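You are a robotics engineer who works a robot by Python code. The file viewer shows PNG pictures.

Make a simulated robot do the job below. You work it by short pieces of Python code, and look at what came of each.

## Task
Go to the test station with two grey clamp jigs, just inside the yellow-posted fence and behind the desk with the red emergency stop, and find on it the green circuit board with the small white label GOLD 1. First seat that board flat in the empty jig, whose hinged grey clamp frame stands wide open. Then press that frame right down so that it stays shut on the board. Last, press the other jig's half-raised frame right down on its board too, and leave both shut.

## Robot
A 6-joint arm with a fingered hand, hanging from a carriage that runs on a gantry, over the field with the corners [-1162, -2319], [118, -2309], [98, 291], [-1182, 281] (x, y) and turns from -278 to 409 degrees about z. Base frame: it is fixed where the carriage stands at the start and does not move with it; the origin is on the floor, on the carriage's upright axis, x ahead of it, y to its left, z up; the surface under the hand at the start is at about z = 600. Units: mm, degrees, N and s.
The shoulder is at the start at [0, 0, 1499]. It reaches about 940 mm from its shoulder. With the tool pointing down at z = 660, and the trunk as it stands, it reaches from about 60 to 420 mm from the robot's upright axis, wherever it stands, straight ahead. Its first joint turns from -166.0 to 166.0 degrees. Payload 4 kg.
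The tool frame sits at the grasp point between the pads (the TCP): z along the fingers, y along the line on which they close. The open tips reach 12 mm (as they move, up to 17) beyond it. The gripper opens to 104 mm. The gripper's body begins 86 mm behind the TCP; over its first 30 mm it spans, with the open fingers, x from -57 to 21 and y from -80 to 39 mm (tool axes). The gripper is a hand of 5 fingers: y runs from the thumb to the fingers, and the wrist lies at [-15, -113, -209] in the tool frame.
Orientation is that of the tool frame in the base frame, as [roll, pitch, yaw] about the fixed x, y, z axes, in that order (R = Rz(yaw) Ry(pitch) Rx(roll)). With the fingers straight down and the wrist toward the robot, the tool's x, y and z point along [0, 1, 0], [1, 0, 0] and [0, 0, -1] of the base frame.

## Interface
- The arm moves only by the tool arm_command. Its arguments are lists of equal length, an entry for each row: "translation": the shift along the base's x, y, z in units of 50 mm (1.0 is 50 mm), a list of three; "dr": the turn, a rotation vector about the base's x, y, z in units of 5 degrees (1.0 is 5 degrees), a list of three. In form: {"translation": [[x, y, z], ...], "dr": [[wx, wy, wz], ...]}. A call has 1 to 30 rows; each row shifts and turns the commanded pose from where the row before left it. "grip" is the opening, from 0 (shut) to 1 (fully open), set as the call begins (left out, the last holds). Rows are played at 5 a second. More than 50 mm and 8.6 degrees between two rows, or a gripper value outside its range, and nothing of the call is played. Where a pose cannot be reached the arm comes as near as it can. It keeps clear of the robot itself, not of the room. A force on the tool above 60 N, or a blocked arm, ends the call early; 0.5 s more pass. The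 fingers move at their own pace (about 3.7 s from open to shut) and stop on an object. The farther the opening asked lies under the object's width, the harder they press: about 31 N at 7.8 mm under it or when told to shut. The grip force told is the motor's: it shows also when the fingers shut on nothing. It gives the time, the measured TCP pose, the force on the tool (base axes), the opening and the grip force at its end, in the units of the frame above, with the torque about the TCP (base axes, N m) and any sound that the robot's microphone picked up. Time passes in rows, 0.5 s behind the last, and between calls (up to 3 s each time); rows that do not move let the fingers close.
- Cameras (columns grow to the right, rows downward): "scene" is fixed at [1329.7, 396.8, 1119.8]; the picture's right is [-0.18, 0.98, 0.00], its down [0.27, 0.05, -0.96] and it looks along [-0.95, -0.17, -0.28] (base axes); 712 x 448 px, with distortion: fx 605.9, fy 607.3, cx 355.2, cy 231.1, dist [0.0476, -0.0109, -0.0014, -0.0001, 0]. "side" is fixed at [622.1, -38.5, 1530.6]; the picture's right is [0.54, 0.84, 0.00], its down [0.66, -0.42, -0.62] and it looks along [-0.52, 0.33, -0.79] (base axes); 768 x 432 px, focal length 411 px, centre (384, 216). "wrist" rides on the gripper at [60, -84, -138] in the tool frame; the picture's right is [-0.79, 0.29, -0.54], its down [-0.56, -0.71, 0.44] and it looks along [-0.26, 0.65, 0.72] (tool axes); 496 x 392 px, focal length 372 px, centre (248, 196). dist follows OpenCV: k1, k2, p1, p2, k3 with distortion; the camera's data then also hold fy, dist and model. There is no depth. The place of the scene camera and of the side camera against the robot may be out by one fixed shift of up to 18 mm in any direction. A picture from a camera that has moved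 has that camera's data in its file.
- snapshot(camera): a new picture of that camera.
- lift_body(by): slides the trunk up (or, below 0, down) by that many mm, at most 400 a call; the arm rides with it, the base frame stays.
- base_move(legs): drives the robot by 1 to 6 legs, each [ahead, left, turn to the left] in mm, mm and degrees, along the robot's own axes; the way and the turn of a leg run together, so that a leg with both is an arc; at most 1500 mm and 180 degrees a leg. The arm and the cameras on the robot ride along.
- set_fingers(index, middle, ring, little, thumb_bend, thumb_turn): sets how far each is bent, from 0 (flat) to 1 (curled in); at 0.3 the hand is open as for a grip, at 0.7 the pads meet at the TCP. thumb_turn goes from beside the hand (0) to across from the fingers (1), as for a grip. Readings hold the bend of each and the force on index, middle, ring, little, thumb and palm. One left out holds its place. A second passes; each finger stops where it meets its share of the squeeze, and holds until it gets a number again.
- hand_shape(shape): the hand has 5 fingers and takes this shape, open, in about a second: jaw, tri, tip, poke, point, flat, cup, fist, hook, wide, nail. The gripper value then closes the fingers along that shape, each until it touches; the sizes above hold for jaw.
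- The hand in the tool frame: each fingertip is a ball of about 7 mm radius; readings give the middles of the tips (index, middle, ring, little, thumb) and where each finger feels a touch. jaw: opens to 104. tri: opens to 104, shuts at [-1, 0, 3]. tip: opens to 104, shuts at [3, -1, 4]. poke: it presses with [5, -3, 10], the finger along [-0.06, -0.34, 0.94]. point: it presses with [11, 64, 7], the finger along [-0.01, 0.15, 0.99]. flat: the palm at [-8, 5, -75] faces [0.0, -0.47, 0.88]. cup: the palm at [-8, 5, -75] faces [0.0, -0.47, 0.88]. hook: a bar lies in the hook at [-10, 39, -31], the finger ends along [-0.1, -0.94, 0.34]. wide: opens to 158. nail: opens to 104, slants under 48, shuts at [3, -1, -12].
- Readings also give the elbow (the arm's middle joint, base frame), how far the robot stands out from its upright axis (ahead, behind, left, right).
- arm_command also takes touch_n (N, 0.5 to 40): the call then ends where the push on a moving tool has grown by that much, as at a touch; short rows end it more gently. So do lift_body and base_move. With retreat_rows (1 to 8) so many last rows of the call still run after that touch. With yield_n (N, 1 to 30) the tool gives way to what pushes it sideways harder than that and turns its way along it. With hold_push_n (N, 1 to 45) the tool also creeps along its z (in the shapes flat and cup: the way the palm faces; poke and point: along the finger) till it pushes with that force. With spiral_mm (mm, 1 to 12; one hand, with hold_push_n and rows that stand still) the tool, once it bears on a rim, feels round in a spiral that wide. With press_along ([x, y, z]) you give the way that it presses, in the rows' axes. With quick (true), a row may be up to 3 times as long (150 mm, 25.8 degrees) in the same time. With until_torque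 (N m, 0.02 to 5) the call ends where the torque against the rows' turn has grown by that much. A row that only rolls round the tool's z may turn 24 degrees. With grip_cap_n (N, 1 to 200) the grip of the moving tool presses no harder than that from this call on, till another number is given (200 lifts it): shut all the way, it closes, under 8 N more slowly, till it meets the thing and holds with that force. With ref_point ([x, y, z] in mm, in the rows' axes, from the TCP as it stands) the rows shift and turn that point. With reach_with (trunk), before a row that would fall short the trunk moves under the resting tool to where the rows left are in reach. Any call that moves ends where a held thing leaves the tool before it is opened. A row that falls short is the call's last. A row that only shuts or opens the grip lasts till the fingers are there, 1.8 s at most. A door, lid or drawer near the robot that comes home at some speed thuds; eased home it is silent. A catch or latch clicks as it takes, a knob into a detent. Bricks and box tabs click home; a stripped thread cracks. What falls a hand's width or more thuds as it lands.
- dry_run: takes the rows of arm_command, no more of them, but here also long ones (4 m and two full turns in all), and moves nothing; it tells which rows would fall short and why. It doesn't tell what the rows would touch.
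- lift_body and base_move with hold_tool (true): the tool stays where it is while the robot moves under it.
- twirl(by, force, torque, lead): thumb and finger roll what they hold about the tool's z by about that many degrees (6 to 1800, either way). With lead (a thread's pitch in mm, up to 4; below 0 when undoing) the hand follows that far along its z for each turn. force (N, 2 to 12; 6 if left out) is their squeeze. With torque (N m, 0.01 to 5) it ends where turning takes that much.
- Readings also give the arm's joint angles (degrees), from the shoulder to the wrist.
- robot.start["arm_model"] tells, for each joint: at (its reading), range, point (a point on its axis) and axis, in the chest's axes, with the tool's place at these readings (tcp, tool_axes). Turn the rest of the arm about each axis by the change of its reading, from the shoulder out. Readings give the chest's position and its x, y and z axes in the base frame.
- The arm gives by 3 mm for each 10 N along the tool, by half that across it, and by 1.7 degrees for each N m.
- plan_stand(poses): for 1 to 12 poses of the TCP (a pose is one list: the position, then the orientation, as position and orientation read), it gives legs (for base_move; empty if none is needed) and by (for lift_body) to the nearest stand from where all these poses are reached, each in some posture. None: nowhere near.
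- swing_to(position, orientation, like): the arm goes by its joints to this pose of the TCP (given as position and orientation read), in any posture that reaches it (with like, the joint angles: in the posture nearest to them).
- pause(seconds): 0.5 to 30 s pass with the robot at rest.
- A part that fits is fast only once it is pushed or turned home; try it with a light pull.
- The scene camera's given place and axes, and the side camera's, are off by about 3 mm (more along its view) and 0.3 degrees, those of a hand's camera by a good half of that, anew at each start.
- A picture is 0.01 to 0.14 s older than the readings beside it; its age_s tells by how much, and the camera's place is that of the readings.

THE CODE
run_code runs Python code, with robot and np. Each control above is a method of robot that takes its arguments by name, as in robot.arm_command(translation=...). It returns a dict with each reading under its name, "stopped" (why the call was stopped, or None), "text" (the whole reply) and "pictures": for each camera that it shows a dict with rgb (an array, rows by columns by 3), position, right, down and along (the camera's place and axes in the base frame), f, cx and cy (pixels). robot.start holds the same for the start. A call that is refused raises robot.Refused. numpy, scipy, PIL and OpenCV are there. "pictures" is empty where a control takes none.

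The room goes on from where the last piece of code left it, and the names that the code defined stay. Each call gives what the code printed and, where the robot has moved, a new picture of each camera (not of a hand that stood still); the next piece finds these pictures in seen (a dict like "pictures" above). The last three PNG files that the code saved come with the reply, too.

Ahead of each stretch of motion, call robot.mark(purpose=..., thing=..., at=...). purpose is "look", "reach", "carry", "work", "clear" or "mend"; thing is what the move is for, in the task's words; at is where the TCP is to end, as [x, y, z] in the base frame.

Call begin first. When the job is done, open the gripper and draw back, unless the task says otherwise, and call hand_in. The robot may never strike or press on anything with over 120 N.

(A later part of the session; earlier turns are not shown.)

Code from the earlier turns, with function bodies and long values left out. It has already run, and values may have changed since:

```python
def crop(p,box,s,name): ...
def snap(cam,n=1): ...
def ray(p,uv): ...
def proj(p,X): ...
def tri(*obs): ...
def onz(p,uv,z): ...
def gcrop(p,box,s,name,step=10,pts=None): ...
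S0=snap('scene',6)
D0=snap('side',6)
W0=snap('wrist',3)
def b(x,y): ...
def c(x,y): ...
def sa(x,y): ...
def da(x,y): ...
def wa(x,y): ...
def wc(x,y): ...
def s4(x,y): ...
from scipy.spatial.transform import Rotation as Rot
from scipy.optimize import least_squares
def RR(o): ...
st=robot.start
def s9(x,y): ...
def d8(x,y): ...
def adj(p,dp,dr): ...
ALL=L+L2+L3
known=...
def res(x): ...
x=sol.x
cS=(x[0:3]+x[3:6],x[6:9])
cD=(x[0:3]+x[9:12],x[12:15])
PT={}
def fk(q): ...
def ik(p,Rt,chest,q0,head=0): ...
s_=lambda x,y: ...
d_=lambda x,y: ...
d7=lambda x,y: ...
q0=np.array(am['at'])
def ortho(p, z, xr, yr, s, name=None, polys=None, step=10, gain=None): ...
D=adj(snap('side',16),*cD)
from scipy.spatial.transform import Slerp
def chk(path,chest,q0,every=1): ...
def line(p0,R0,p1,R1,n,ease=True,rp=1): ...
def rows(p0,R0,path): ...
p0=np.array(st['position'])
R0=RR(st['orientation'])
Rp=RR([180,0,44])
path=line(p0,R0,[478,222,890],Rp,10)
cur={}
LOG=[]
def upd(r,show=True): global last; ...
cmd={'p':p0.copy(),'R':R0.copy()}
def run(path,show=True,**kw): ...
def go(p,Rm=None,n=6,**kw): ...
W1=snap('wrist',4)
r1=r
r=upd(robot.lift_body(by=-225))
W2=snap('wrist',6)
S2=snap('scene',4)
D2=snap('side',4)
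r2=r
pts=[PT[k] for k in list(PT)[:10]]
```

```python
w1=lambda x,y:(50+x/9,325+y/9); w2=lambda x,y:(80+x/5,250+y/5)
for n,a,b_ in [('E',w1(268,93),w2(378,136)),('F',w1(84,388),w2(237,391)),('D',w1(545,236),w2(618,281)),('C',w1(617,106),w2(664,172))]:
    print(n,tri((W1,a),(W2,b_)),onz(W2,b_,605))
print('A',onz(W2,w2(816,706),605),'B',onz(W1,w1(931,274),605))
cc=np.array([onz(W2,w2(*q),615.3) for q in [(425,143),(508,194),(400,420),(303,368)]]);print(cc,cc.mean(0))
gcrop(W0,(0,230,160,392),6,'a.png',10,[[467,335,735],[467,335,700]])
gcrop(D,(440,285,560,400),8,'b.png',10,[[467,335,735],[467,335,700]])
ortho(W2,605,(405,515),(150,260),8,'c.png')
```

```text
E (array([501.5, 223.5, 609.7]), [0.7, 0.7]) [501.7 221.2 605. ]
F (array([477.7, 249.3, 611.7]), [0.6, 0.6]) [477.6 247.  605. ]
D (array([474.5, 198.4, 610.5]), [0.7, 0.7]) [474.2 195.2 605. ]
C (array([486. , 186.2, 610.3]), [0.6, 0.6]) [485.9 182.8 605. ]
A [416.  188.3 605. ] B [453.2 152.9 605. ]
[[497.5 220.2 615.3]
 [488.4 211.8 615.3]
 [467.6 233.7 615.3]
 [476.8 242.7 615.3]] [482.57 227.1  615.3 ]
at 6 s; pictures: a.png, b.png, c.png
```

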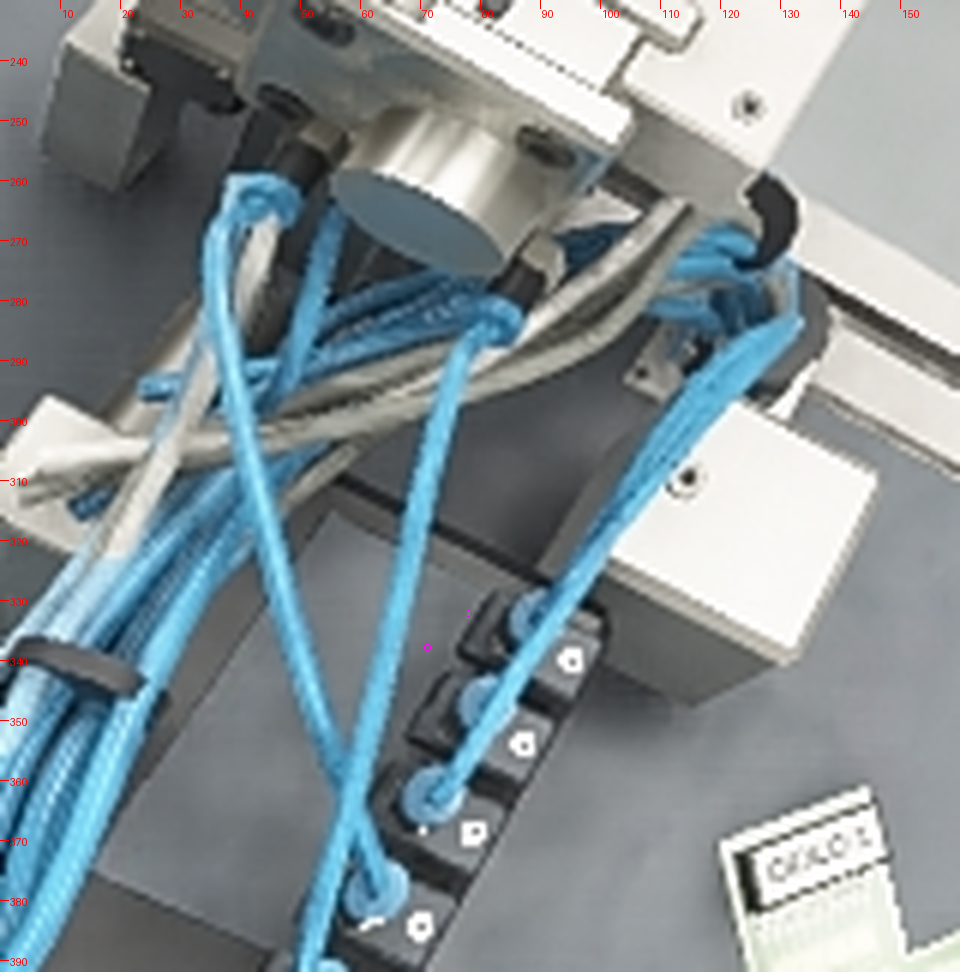

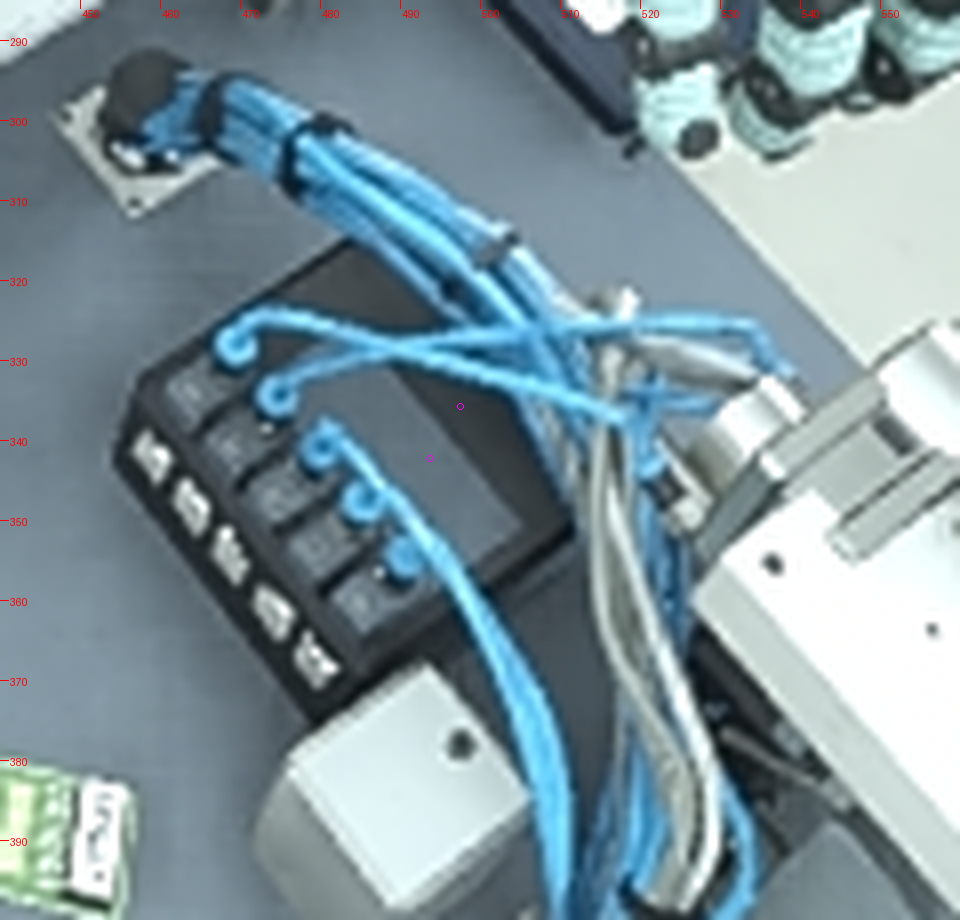

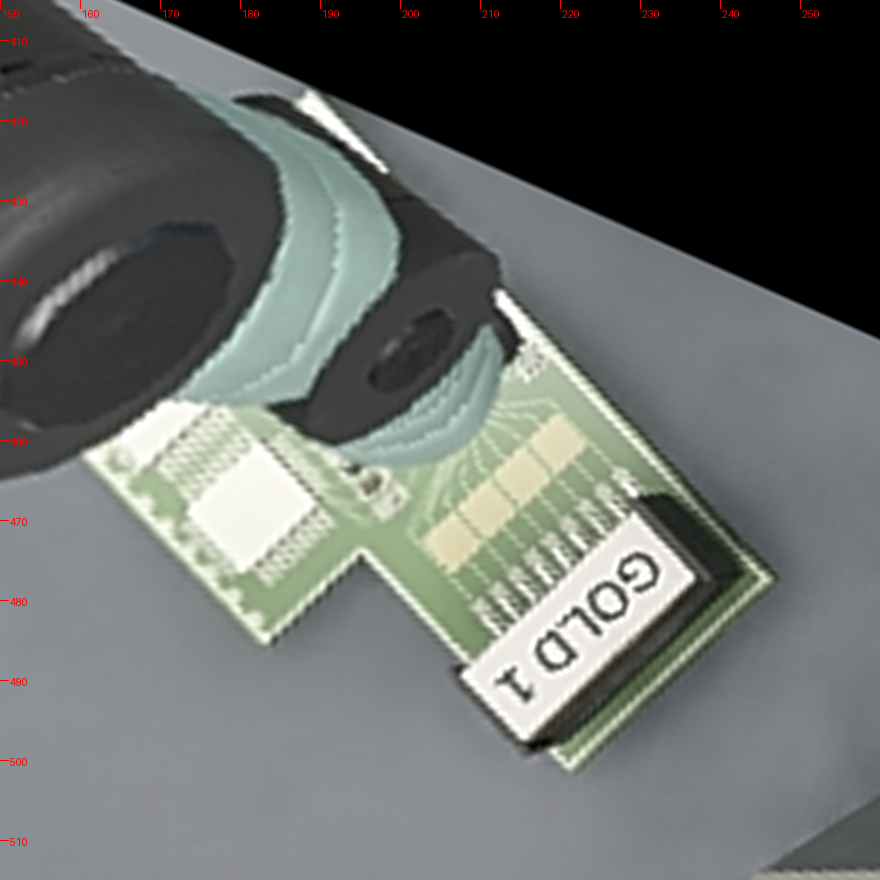

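```python
w6=lambda x,y:(x/6,230+y/6); d8b=lambda x,y:(440+x/8,285+y/8)
def dens(P_,n=30):
    P_=np.array(P_,float);return np.concatenate([np.linspace(a,b,n) for a,b in zip(P_[:-1],P_[1:])])
W0c=adj(W0,x[15:18],x[18:21])
hD=dens([d8b(*q) for q in [(238,345),(265,314),(330,325),(400,350),(480,376),(560,400),(620,415),(650,450)]])
for q in [(315,950),(350,810),(390,650),(430,500),(460,370),(490,322)]:
    c_=[tri((W0c,w6(*q)),(D,u)) for u in hD]; k=np.argmin([e[1][0] for e in c_]); print(c_[k])
print('cross',tri((W0c,w6(352,800)),(D,d8b(398,350))))
print('cam body',tri((adj(S2,*cS),(280+655/5,200+278/5)),(adj(D2,*cD),(508,311))),W2['position'])
# joint fit
def wadj(p,r,dp,dr,ep=np.zeros(3),er=np.zeros(3)):
    Rt=RR(r['orientation']); return adj(p,Rt@dp+ep,Rt@dr+er)
WOBS={'E':[(1,w1(268,93)),(2,w2(378,136))],'F':[(1,w1(84,388)),(2,w2(237,391))],'D inner':[(1,w1(545,236)),(2,w2(618,281))],'C':[(1,w1(617,106)),(2,w2(664,172))],
'A wide/straight':[(2,w2(816,706))],'B wide/notchside':[(1,w1(931,274))],
'con top E out':[(2,w2(425,143))],'con top E in':[(2,w2(508,194)),(1,w1(400,165))],'con top F in':[(2,w2(400,420))],'con top F out':[(2,w2(303,368))]}
WS=[(W0,st),(W1,r1),(W2,r2)]
def res2(x):
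    S=adj(S0,x[0:3]+x[3:6],x[6:9]);D=adj(D0,x[0:3]+x[9:12],x[12:15]);E=x[21:39].reshape(3,6);X=x[39:].reshape(-1,3)
    W=[wadj(p,r,x[15:18],x[18:21],e[:3],e[3:]) for (p,r),e in zip(WS,E)]
    r=[x[0:3]/10,x[3:6]/2.5,x[6:9]/.25,x[9:12]/2.5,x[12:15]/.25,x[15:18]/1.3,x[18:21]/.17,E[:,:3].ravel()/.5,E[:,3:].ravel()/.08]
    for (n,s,d,w),Xi in zip(ALL,X):
        r+=[(proj(S,Xi)-s)/.5,(proj(D,Xi)-d)/.5]
        if w: r.append((proj(W[0],Xi)-w)/.5)
        for k,uv in WOBS.get(n,[]): r.append((proj(W[k],Xi)-uv)/.5)
    for k,Xi,uv in known: r.append((proj(S if k=='S' else D,Xi)-uv)/1.5)
    return np.concatenate(r)
sol2=least_squares(res2,np.r_[np.zeros(39),x[21:]]);x2=sol2.x
print(x2[:39].reshape(-1,3),sol2.cost)
cov=np.linalg.inv(sol2.jac.T@sol2.jac)
for i,((n,*_),Xi) in enumerate(zip(ALL,x2[39:].reshape(-1,3))): print(n,Xi,np.sqrt(np.diag(cov)[39+3*i:42+3*i]))
tp=np.array(r2['fingertips'])@RR(r2['orientation']).T+r2['position']
gcrop(W2,(170,160,330,392),5,'a.png',10,tp)
gcrop(adj(S2,*cS),(285,315,375,375),12,'b.png',5,tp)
```

```text
(array([416.7, 322.6, 707.9]), [0.1, 0.1])
(array([434.6, 330.9, 721.4]), [0.1, 0.1])
(array([456.2, 340.3, 732.4]), [0.1, 0.1])
(array([476.7, 349.1, 744.7]), [0.1, 0.1])
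(array([494.2, 357.3, 755.1]), [0.0, 0.0])
(array([503.8, 357.6, 754.4]), [0.0, 0.0])
cross (array([440.4, 334.5, 721.9]), [5.2, 5.2])
cam body (array([462.1, 334.3, 842.2]), [0.7, 0.7]) [462.7 323.6 831.3]
[[-5.01  7.93  4.  ]
 [ 0.17  1.01  1.12]
 [-0.01  0.16 -0.26]
 [-0.49 -0.52 -0.87]
 [ 0.15  0.16  0.06]
 [-0.52  0.06  0.98]
 [ 0.08 -0.1   0.03]
 [-0.21 -0.23 -0.15]
 [-0.02  0.06 -0.03]
 [ 0.01 -0.22  0.1 ]
 [-0.05 -0.   -0.  ]
 [ 0.26  0.16 -0.1 ]
 [ 0.02 -0.02  0.03]] 16.26978617244982
A wide/straight [415.81 188.85 605.35] [1.13 1.19 2.08]
B wide/notchside [451.78 151.98 605.25] [1.1  1.18 2.07]
C [485.29 183.52 605.22] [0.97 1.08 1.88]
D inner [473.67 195.83 605.25] [0.97 1.05 1.92]
E [501.16 221.61 605.06] [0.96 0.98 1.91]
F [476.92 247.6  606.53] [0.95 0.94 2.01]
con top E in [487.53 212.68 616.26] [0.95 1.   1.86]
con top E out [496.47 221.13 616.36] [0.96 0.99 1.87]
con top F out [476.09 243.1  616.03] [0.95 0.95 1.96]
con top F in [467.09 234.   615.47] [0.96 0.97 1.96]
h1 [542.97 343.67 793.81] [0.96 0.82 1.31]
h2 [572.73 362.93 793.7 ] [1.   0.84 1.31]
h3 [607.71 344.22 793.75] [1.05 0.86 1.29]
bar c1 [579.18 457.36 804.93] [1.06 0.92 1.33]
bar c2 [558.33 456.98 804.55] [1.03 0.91 1.35]
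base front L [187.11 331.46 731.9 ] [2.46 1.29 2.43]
base front R [184.72 415.08 730.82] [2.57 1.41 2.49]
base back L [ 77.11 330.39 732.42] [3.24 1.49 2.81]
latch top [191.09 373.96 750.78] [2.46 1.33 2.36]
frame1 top L [ 39.79 332.41 868.22] [3.47 1.56 2.42]
tab1 L [ 38.31 356.53 888.22] [3.5  1.61 2.35]
tab1 R [ 37.04 387.94 888.3 ] [3.53 1.67 2.36]
hinge L [ 67.77 342.02 751.28] [3.3  1.52 2.77]
hinge R [ 68.22 402.76 752.44] [3.36 1.62 2.79]
tab2 L [-20.5  443.31 845.95] [4.09 1.94 2.72]
tab2 R [-21.89 474.11 845.04] [4.13 2.03 2.74]
frame2 top R [ -8.86 498.47 829.72] [4.04 2.07 2.77]
frame2 bot R [ 50.94 500.04 737.86] [3.63 1.92 2.97]
at 6 s; pictures: a.png, b.png
```

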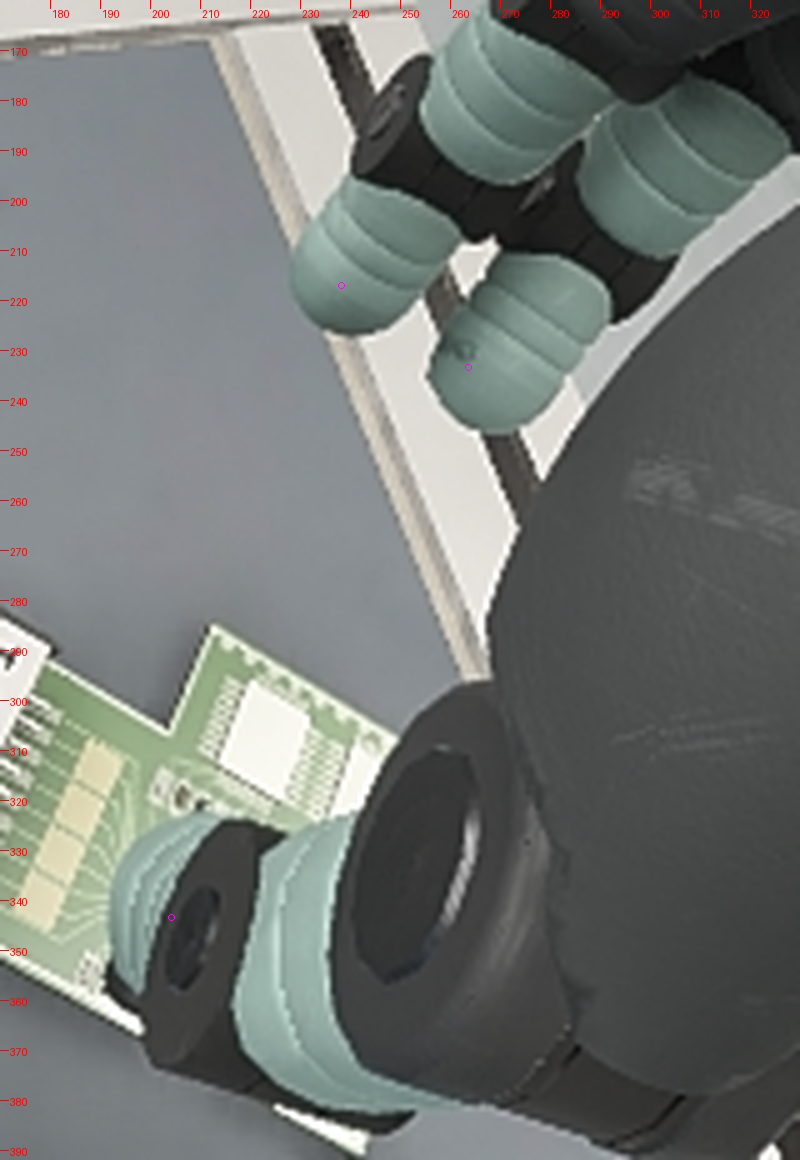

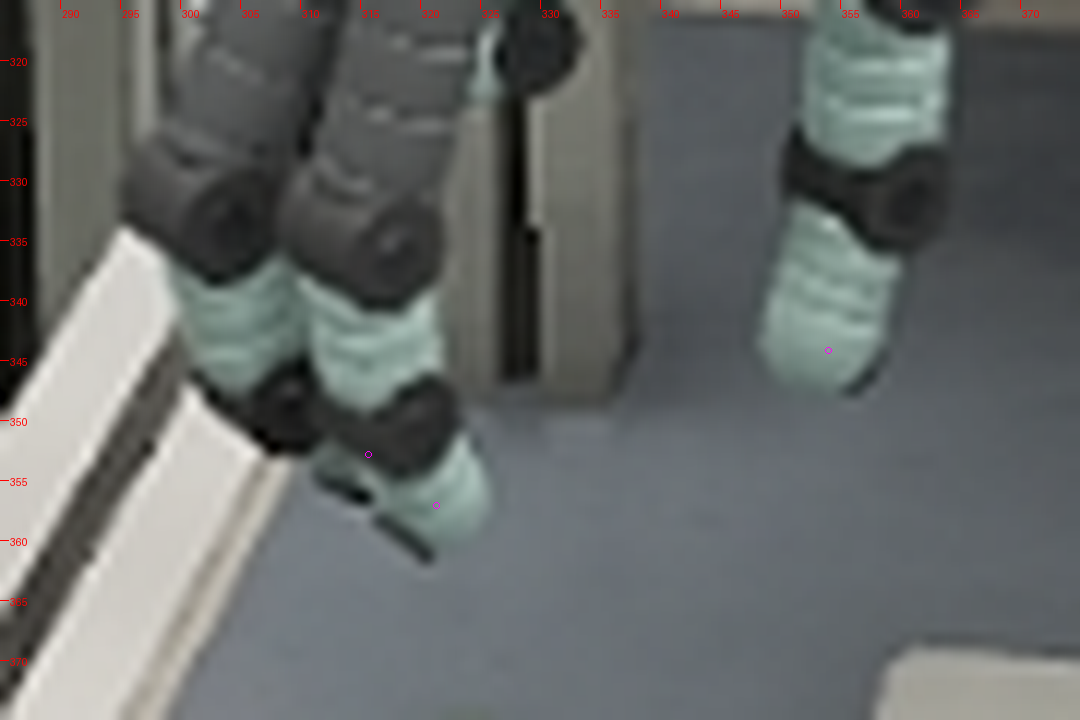

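```python
cS=(x2[0:3]+x2[3:6],x2[6:9]);cD=(x2[0:3]+x2[9:12],x2[12:15]);cW=(x2[15:18],x2[18:21])
Rg=RR([180,-3,45.3]); print(Rg@[60,-84,-138], Rg[:,0])
gp=np.array([481.9,227.5,612])-Rg@[-0.2,-0.7,4]; print(gp)
robot.mark(purpose='reach',thing='green circuit board GOLD 1',at=gp.tolist())
r=go(gp+[0,0,12],Rg,6,grip=0.45);r3=r;print(r['fingertips'])
W3=snap('wrist',6);S3=snap('scene',4)
tp=np.array(r['fingertips'])@RR(r['orientation']).T+r['position'];print(tp)
PT={n:Xi for (n,*_),Xi in zip(ALL,x2[39:].reshape(-1,3))};pts=[PT[k] for k in list(PT)[:10]]
gcrop(wadj(W3,r,*cW),(160,180,320,380),6,'a.png',10,pts+list(tp))
gcrop(adj(S3,*cS),(285,280,430,420),7,'b.png',10,tp)
```

```text
[-22.64  96.54 140.95] [0.7  0.71 0.05]
[482.39 227.   616.  ]
{'stopped': None, 't': 8.0, 'position': [482.0, 228.3, 629.0], 'orientation': [179.8, -3.1, 45.2], 'contact_force': [0.7, 0.0, -0.4], 'wrist_torque': [-0.02, 0.02, 0.01], 'grip_width': 47.8, 'grip_force': 0.0, 'finger forces': [0.1, 0.0, 0.0, 0.1, 0.0, 0.1], 'joint angles': [-45.5, 30.5, 0.0, 39.3, 62.6, -47.1, 35.6]} []
[[7.7, 30.8, 4.5], [-10.3, 30.8, 3.7], [-26.4, -7.0, -55.2], [-41.9, -9.4, -61.3], [-0.4, -32.0, 2.8]]
[[509.45 212.21 625.03]
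 [496.75 199.43 624.86]
 [456.22 212.55 682.67]
 [443.36 203.04 687.91]
 [459.13 250.67 626.07]]
at 8 s; pictures: scene, wrist, side, a.png, b.png
```

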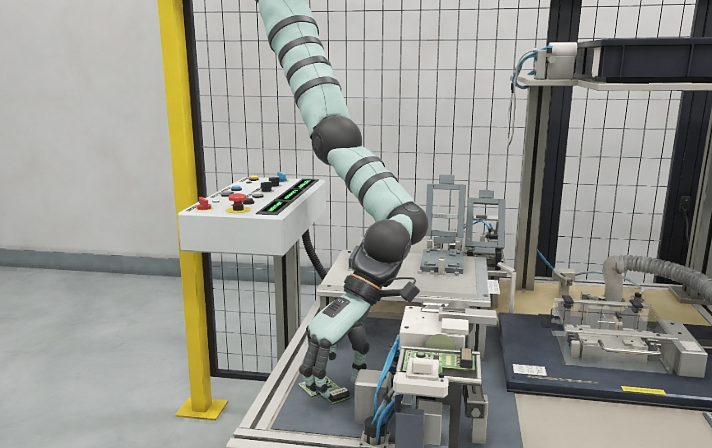

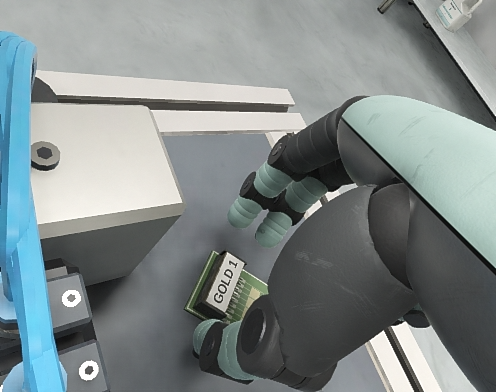

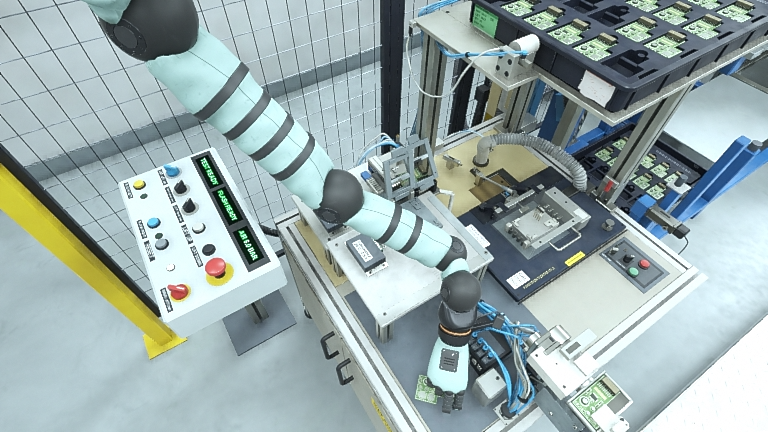

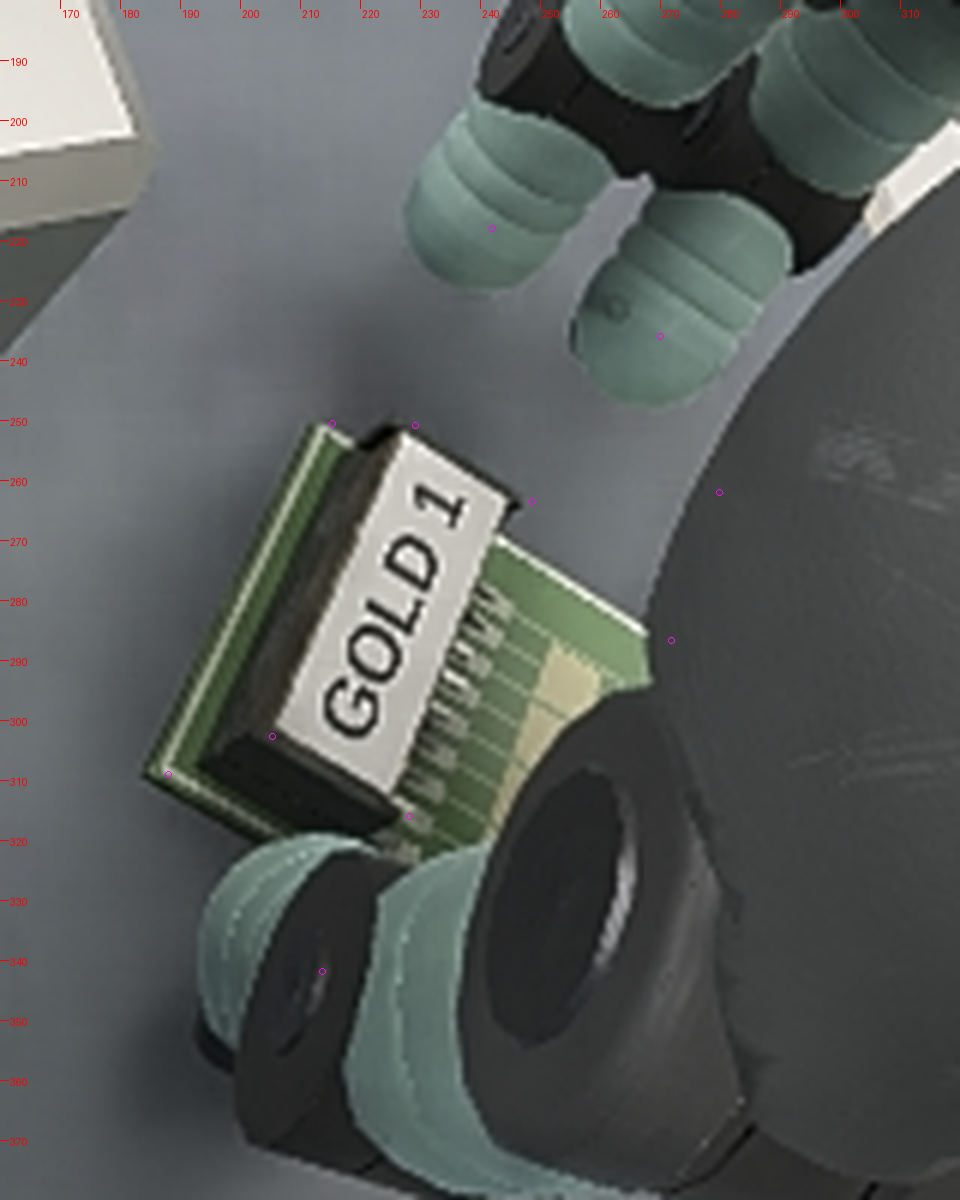

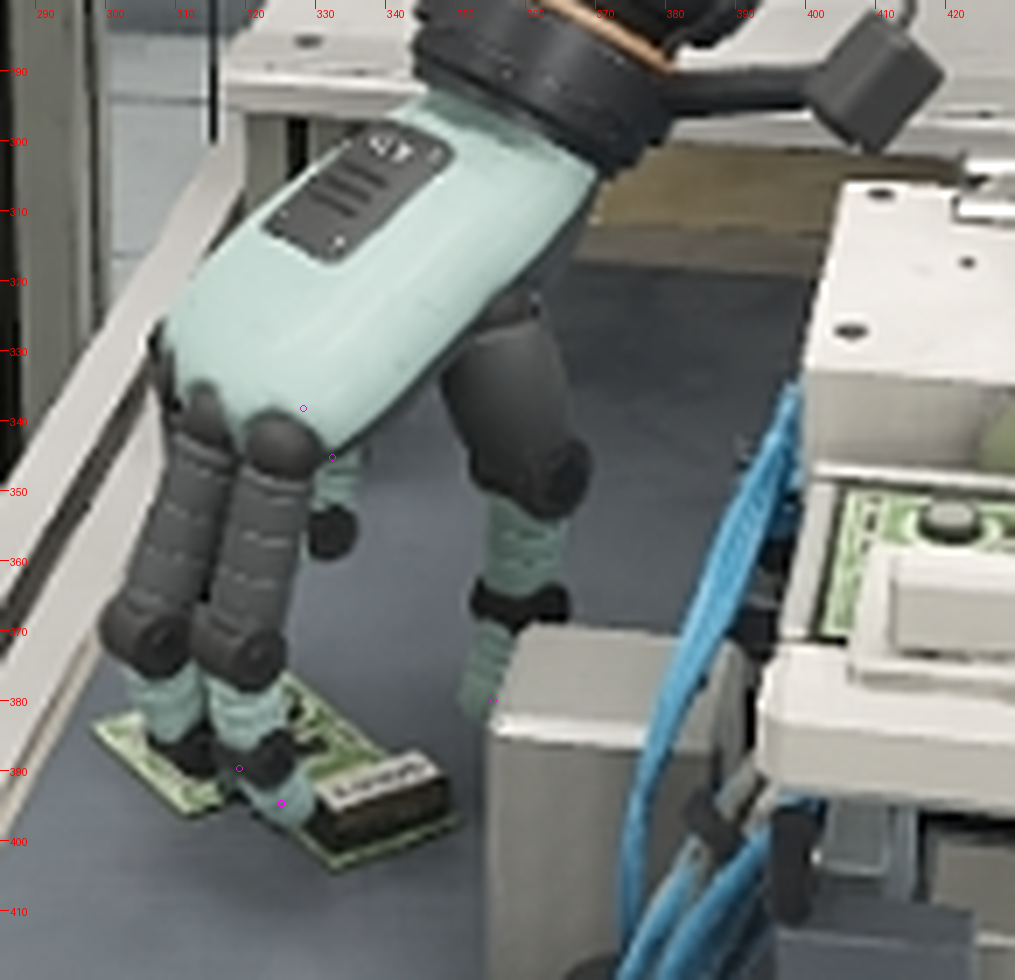

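```python
path=[(gp+[0,0,dz],Rg) for dz in (8,4,2,1,0,-1,-2)]
r=run(path,touch_n=2.5);r4=r;print(r['fingertips'])
W4=snap('wrist',6);S4=snap('scene',4)
tp=np.array(r['fingertips'])@RR(r['orientation']).T+r['position'];print(tp)
gcrop(wadj(W4,r,*cW),(160,180,320,380),6,'a.png',10,pts+list(tp))
gcrop(adj(S4,*cS),(285,350,375,420),12,'b.png',10,tp)
```

```text
{'stopped': None, 't': 9.8, 'position': [482.4, 228.2, 615.5], 'orientation': [179.7, -3.1, 45.2], 'contact_force': [-0.3, 0.5, 0.5], 'wrist_torque': [0.01, -0.02, 0.0], 'grip_width': 47.8, 'grip_force': 0.1, 'finger forces': [0.0, 0.1, 0.0, 0.0, 0.0, 0.0], 'joint angles': [-45.1, 31.7, 0.0, 34.1, 58.7, -45.0, 40.5]} []
[[7.7, 30.8, 4.5], [-10.3, 30.8, 3.7], [-26.4, -7.0, -55.2], [-41.9, -9.4, -61.3], [-0.4, -32.0, 2.8]]
[[509.85 212.1  611.58]
 [497.16 199.32 611.41]
 [456.55 212.51 669.15]
 [443.69 203.01 674.39]
 [459.54 250.57 612.52]]
at 10 s; pictures: scene, wrist, side, a.png, b.png
```

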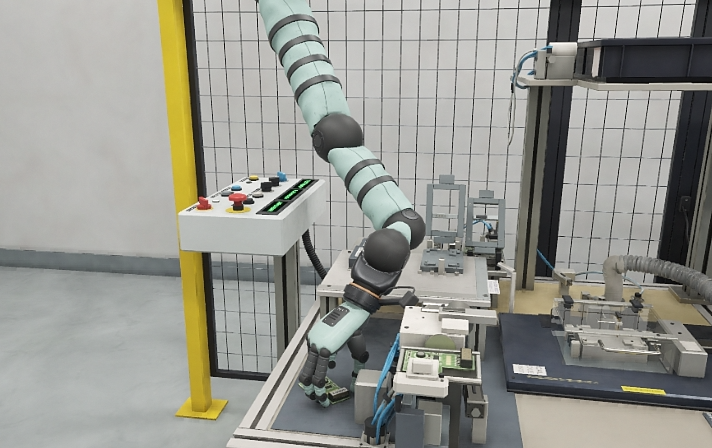

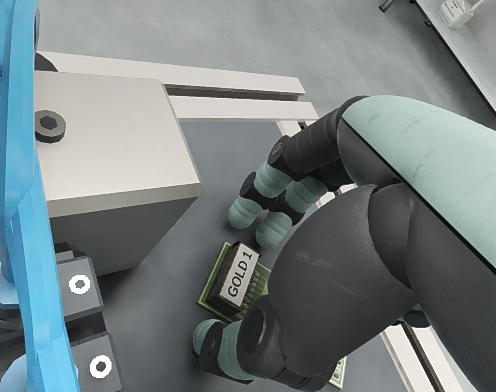

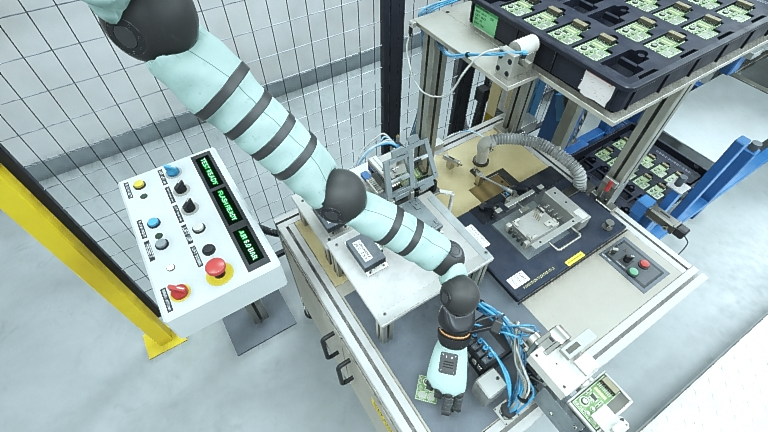

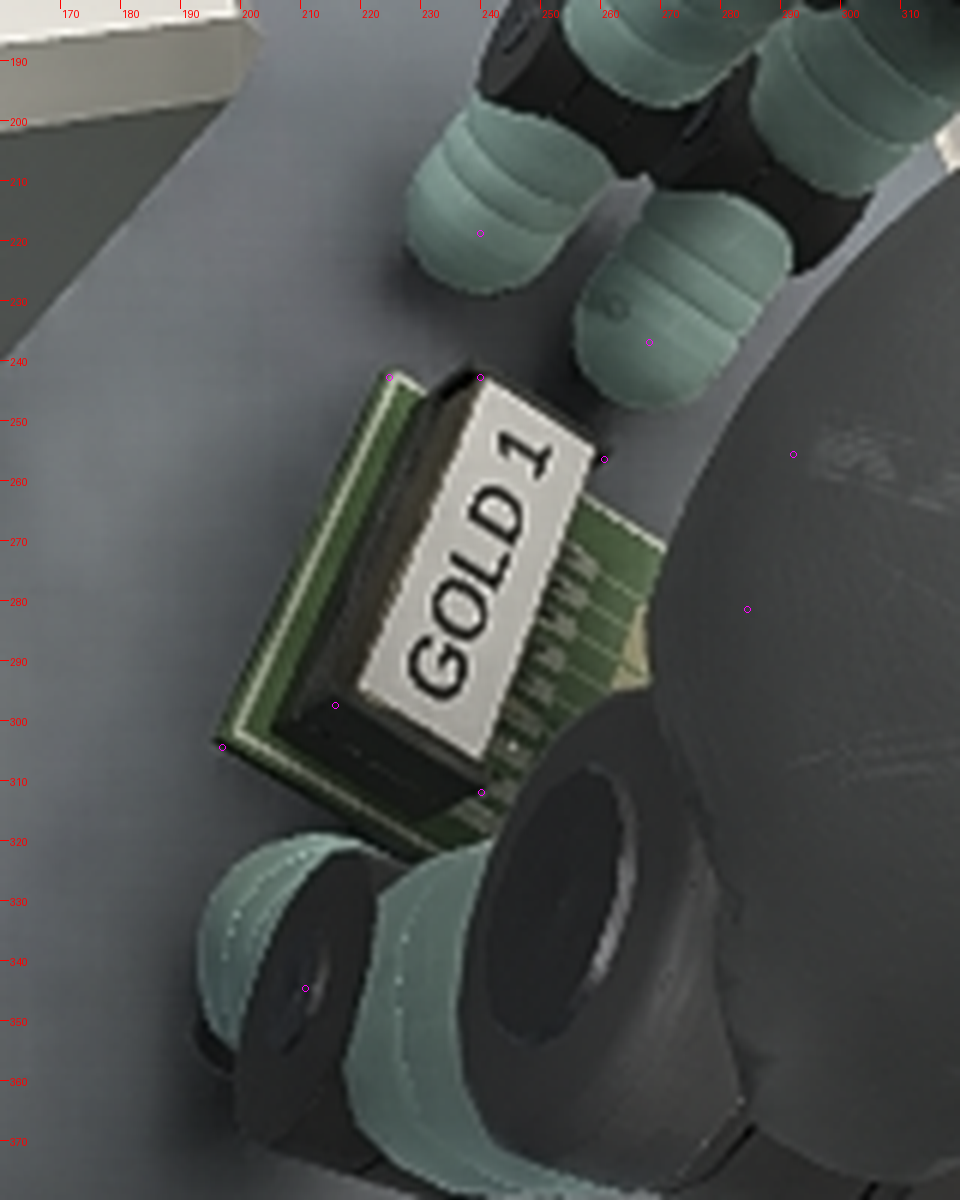

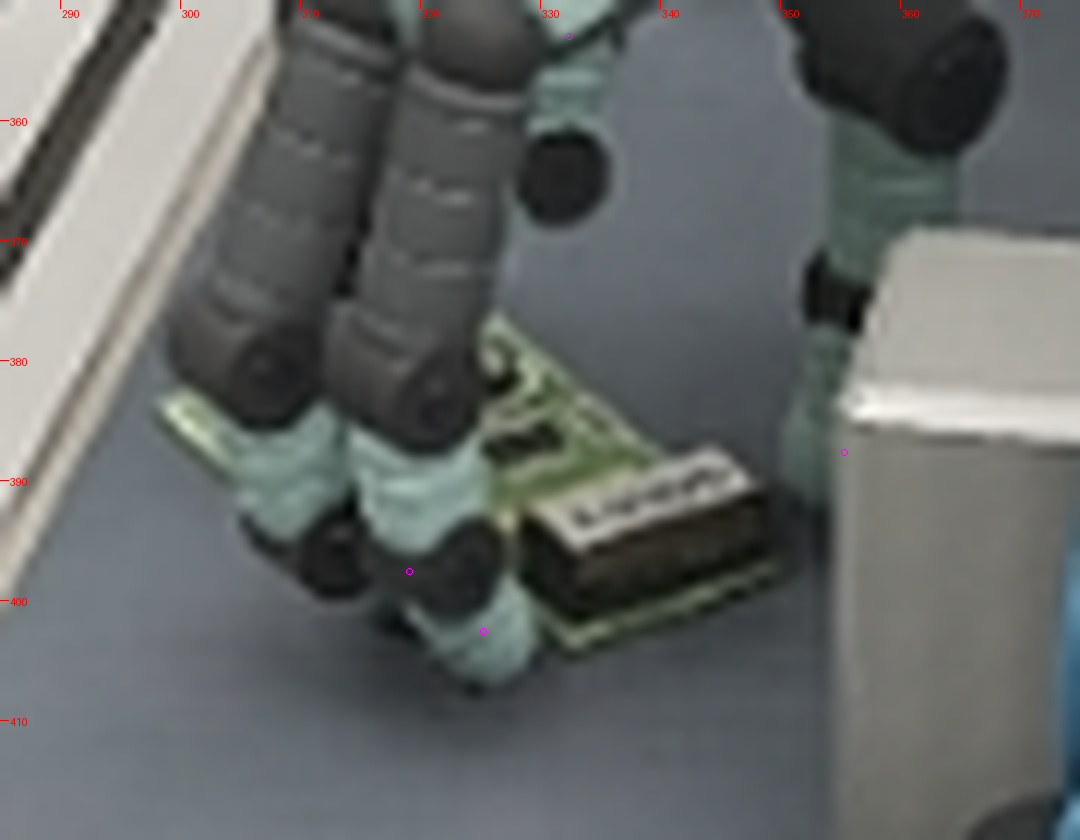

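```python
def snap(cam,n=1):
    ims=[]
    for i in range(n):
        r=robot.snapshot(camera=cam); p=r['pictures'][cam]; ims.append(p['rgb'].astype(float))
    p=dict(p); p['rgb']=np.clip(np.mean(ims,0),0,255).round().astype(np.uint8); p['r']={k:v for k,v in r.items() if k!='pictures'}; return p
W4=snap('wrist',4);print(W4['r']['text'],W4['position'])
path=[(cmd['p']+[0,0,-0.7*i],Rg) for i in range(1,8)]
r=run(path,touch_n=2.0);r5=r;print(r['text'])
```

```text
taken [461.2 323.7 758.2]
{'stopped': "stopped in row 7: the force on the tool changed by as much as was asked; the commanded pose now lies on the row's line, as far along as the tool got", 't': 11.8, 'position': [482.9, 227.1, 612.1], 'orientation': [179.7, -3.1, 45.2], 'contact_force': [-0.7, 0.2, 1.3], 'wrist_torque': [-0.04, -0.01, -0.01], 'grip_width': 47.8, 'grip_force': 0.1, 'finger forces': [0.0, 1.5, 0.1, 0.1, 0.0, 0.0], 'joint angles': [-45.0, 32.0, 0.0, 33.0, 58.1, -44.6, 41.3]} []
t: 11.8
position: [482.9, 227.1, 612.1]
orientation: [179.7, -3.1, 45.2]
contact_force: [-0.7, 0.2, 1.3]
wrist_torque: [-0.04, -0.01, -0.01]
grip_width: 47.8
grip_force: 0.1
shape: tri
bend: [0.52, 0.52, 0.95, 0.96, 0.5, 1.0]
finger forces: [0.0, 1.5, 0.1, 0.1, 0.0, 0.0]
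fingertips: [[7.7, 30.8, 4.5], [-9.7, 30.4, 3.5], [-26.4, -7.0, -55.2], [-41.9, -9.4, -61.3], [-0.4, -32.0, 2.8]]
touch: [-, [-14.1, 28.8, 11.2], -, -, -]
joint angles: [-45.0, 32.0, 0.0, 33.0, 58.1, -44.6, 41.3]
elbow: [164.7, 162.3, 978.0]
joints allow a turn about the tool's z of: [10.0, -130.0]
trunk travel left (down, up): [-225.0, 373.0]
robot x, y, heading: [1.5, -2.2, 0.1]
stands out: [533.0, 100.0, 367.0, 100.0]
chest position: [-0.6, 0.8, 1273.7]
chest axes: [[1.0, 0.0, 0.0001], [0.0, 1.0, 0.0], [-0.0001, 0.0, 1.0]]
stopped in row 7: the force on the tool changed by as much as was asked; the commanded pose now lies on the row's line, as far along as the tool got
at 12 s; pictures: scene, wrist, side
```

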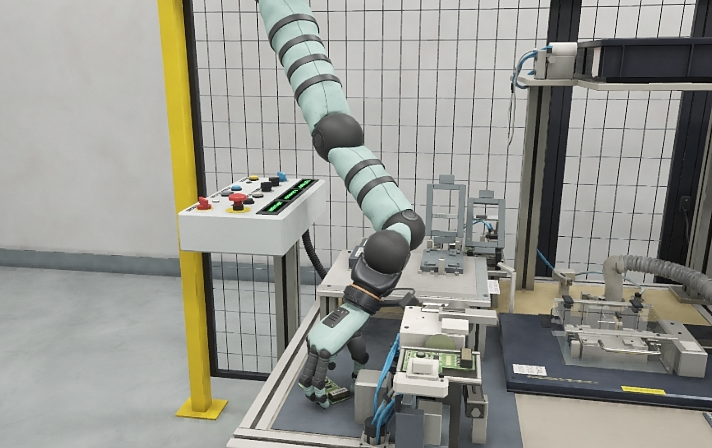

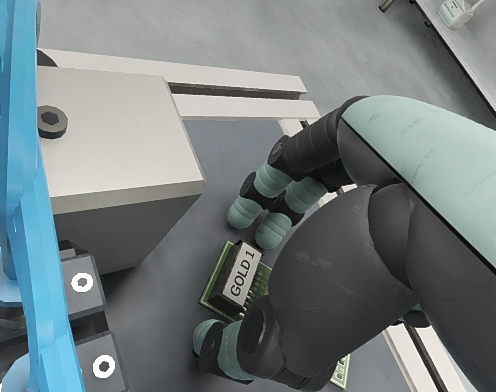

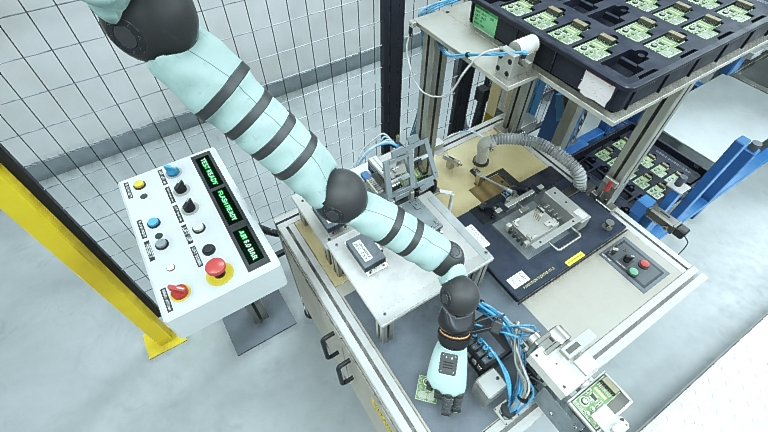

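```python
W5=snap('wrist',4)
g=cmd['p']+[0,0,1.3]
r=run([(g,cmd['R'])]*7,grip=0.15,grip_cap_n=14);r6=r;print(r['text'])
W6=snap('wrist',6);S6=snap('scene',4)
gcrop(W6,(160,180,380,392),5,'a.png',10)
gcrop(adj(S6,*cS),(285,350,375,420),12,'b.png',10)
```

```text
{'stopped': None, 't': 13.6, 'position': [481.5, 228.8, 612.8], 'orientation': [179.8, -3.0, 45.3], 'contact_force': [0.6, 0.5, 1.9], 'wrist_torque': [-0.08, -0.01, -0.01], 'grip_width': 27.0, 'grip_force': 14.1, 'finger forces': [6.3, 8.2, 0.0, 0.1, 12.5, 0.0], 'joint angles': [-45.1, 31.8, 0.0, 33.6, 58.6, -44.8, 40.8]} []
t: 13.6
position: [481.5, 228.8, 612.8]
orientation: [179.8, -3.0, 45.3]
contact_force: [0.6, 0.5, 1.9]
mean force: [-0.15, -0.06, 1.02]
wrist_torque: [-0.08, -0.01, -0.01]
grip_width: 27.0
grip_force: 14.1
shape: tri
bend: [0.61, 0.62, 1.0, 1.0, 0.58, 1.0]
finger forces: [6.3, 8.2, 0.0, 0.1, 12.5, 0.0]
fingertips: [[7.1, 18.7, 3.3], [-10.0, 18.5, 2.7], [-27.6, -5.6, -63.5], [-41.9, -9.4, -68.1], [0.3, -21.9, 2.3]]
touch: [[6.8, 15.1, 3.7], [-7.6, 16.0, 9.3], -, -, [0.0, -17.4, 2.4]]
joint angles: [-45.1, 31.8, 0.0, 33.6, 58.6, -44.8, 40.8]
elbow: [165.0, 162.2, 972.3]
joints allow a turn about the tool's z of: [10.0, -130.0]
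trunk travel left (down, up): [-225.0, 373.0]
robot x, y, heading: [1.5, -2.2, 0.1]
stands out: [527.0, 100.0, 367.0, 100.0]
chest position: [-0.6, 0.9, 1273.7]
chest axes: [[1.0, 0.0, 0.0001], [0.0, 1.0, 0.0001], [-0.0001, -0.0001, 1.0]]
at 14 s; pictures: scene, wrist, side, a.png, b.png
```

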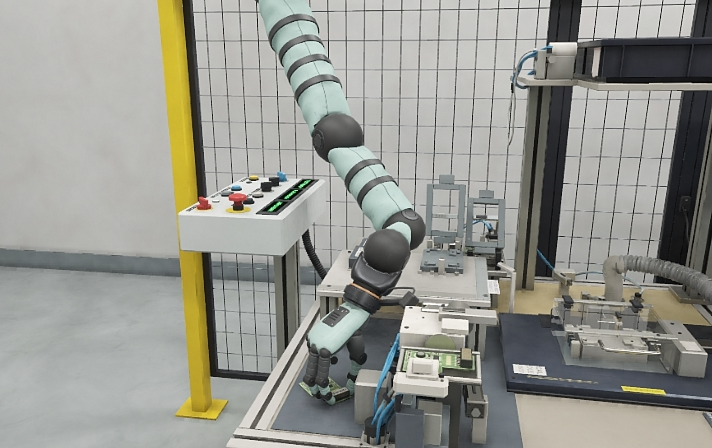

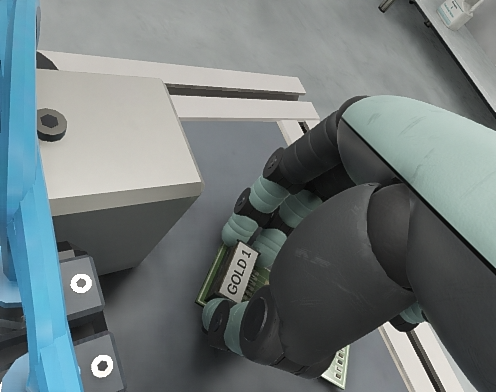

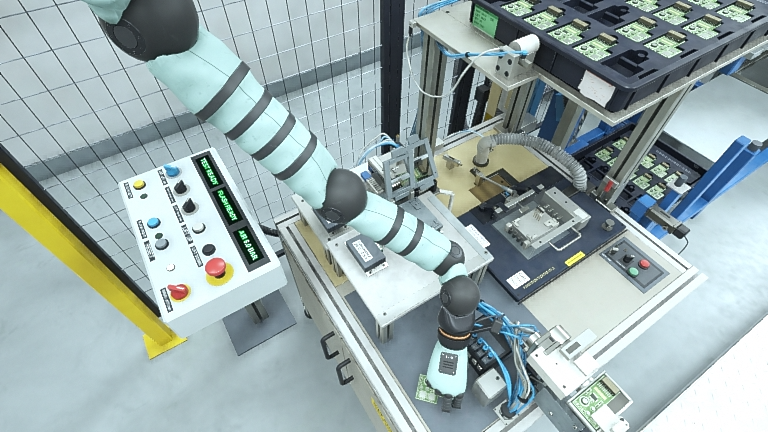

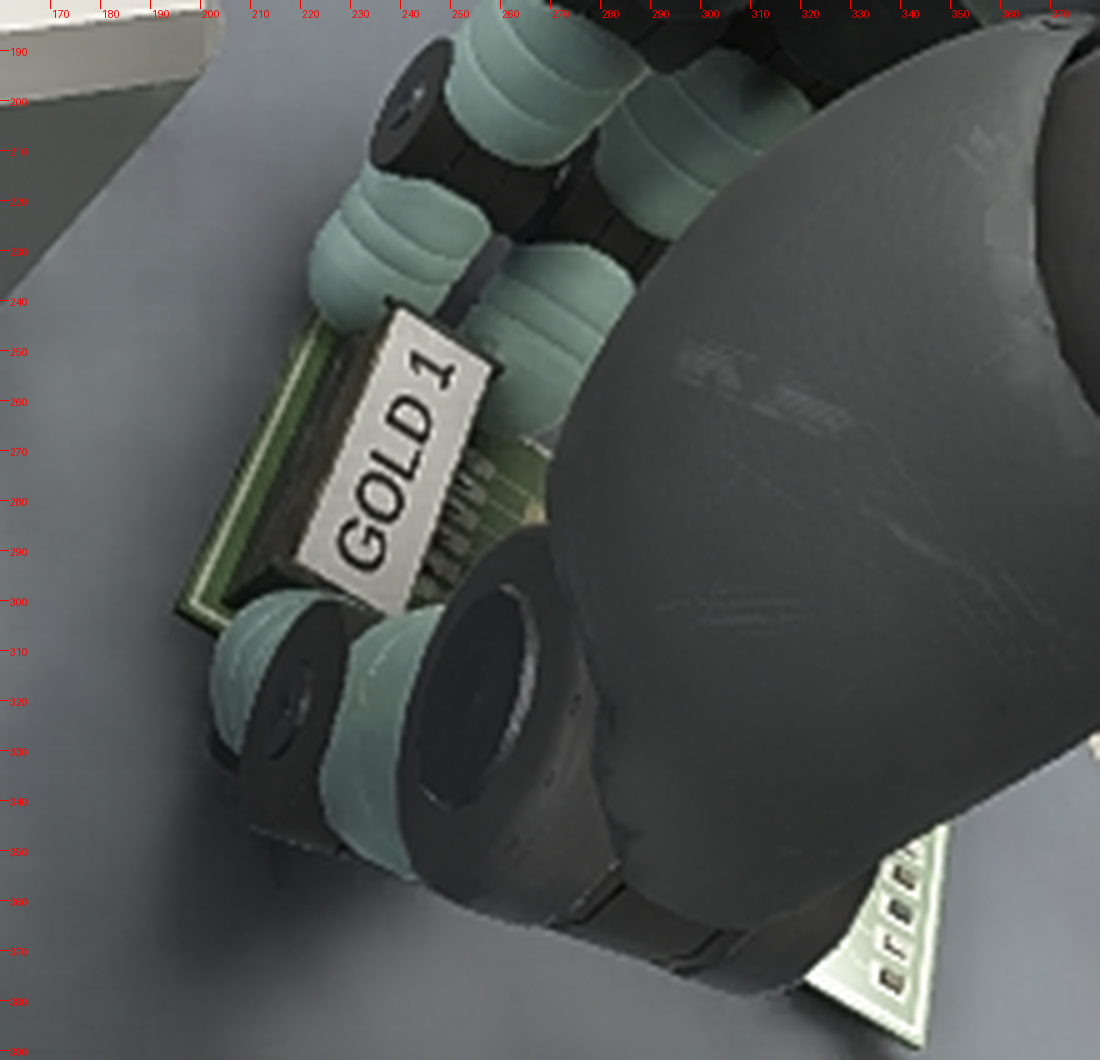

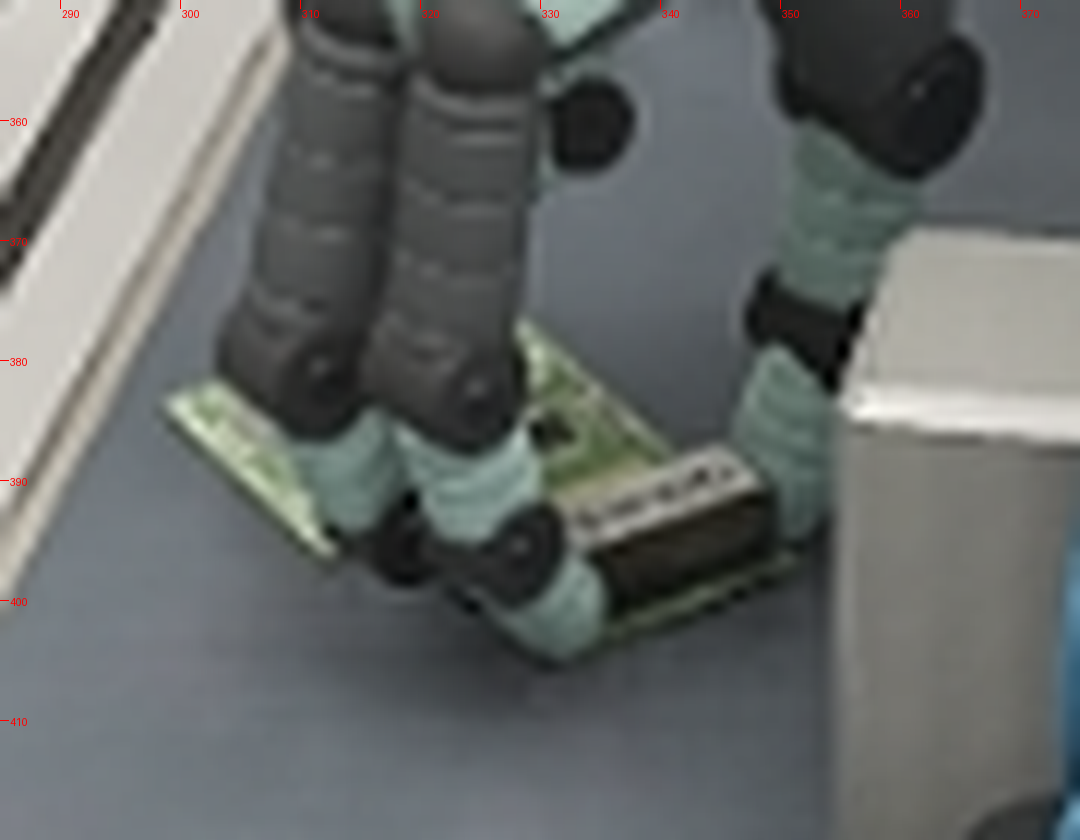

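```python
robot.mark(purpose='carry',thing='green circuit board GOLD 1',at=[95,365,742])
r=go(cmd['p']+[0,0,25],None,4);r7=r;print(r['fingertips'],r.get('touch'))
W7=snap('wrist',6);S7=snap('scene',4)
gcrop(W7,(160,180,380,392),5,'a.png',10)
gcrop(adj(S7,*cS),(285,340,375,410),12,'b.png',10)
```

```text
{'stopped': None, 't': 14.7, 'position': [482.4, 228.1, 638.1], 'orientation': [180.0, -3.1, 45.2], 'contact_force': [-0.2, -0.6, 0.2], 'wrist_torque': [0.0, -0.03, -0.03], 'grip_width': 26.2, 'grip_force': 9.8, 'finger forces': [4.3, 5.1, 0.0, 0.0, 9.0, 0.0], 'joint angles': [-45.6, 30.0, 0.0, 42.0, 64.7, -48.1, 32.8]} []
[[7.1, 18.7, 3.3], [-10.0, 19.0, 3.9], [-27.1, -4.1, -64.8], [-43.0, -7.6, -69.4], [0.0, -20.5, 2.4]] [[7.2, 15.4, 3.2], [-6.8, 15.4, 6.5], None, None, [-0.1, -16.1, 3.7]]
at 15 s; pictures: scene, wrist, side, a.png, b.png
```

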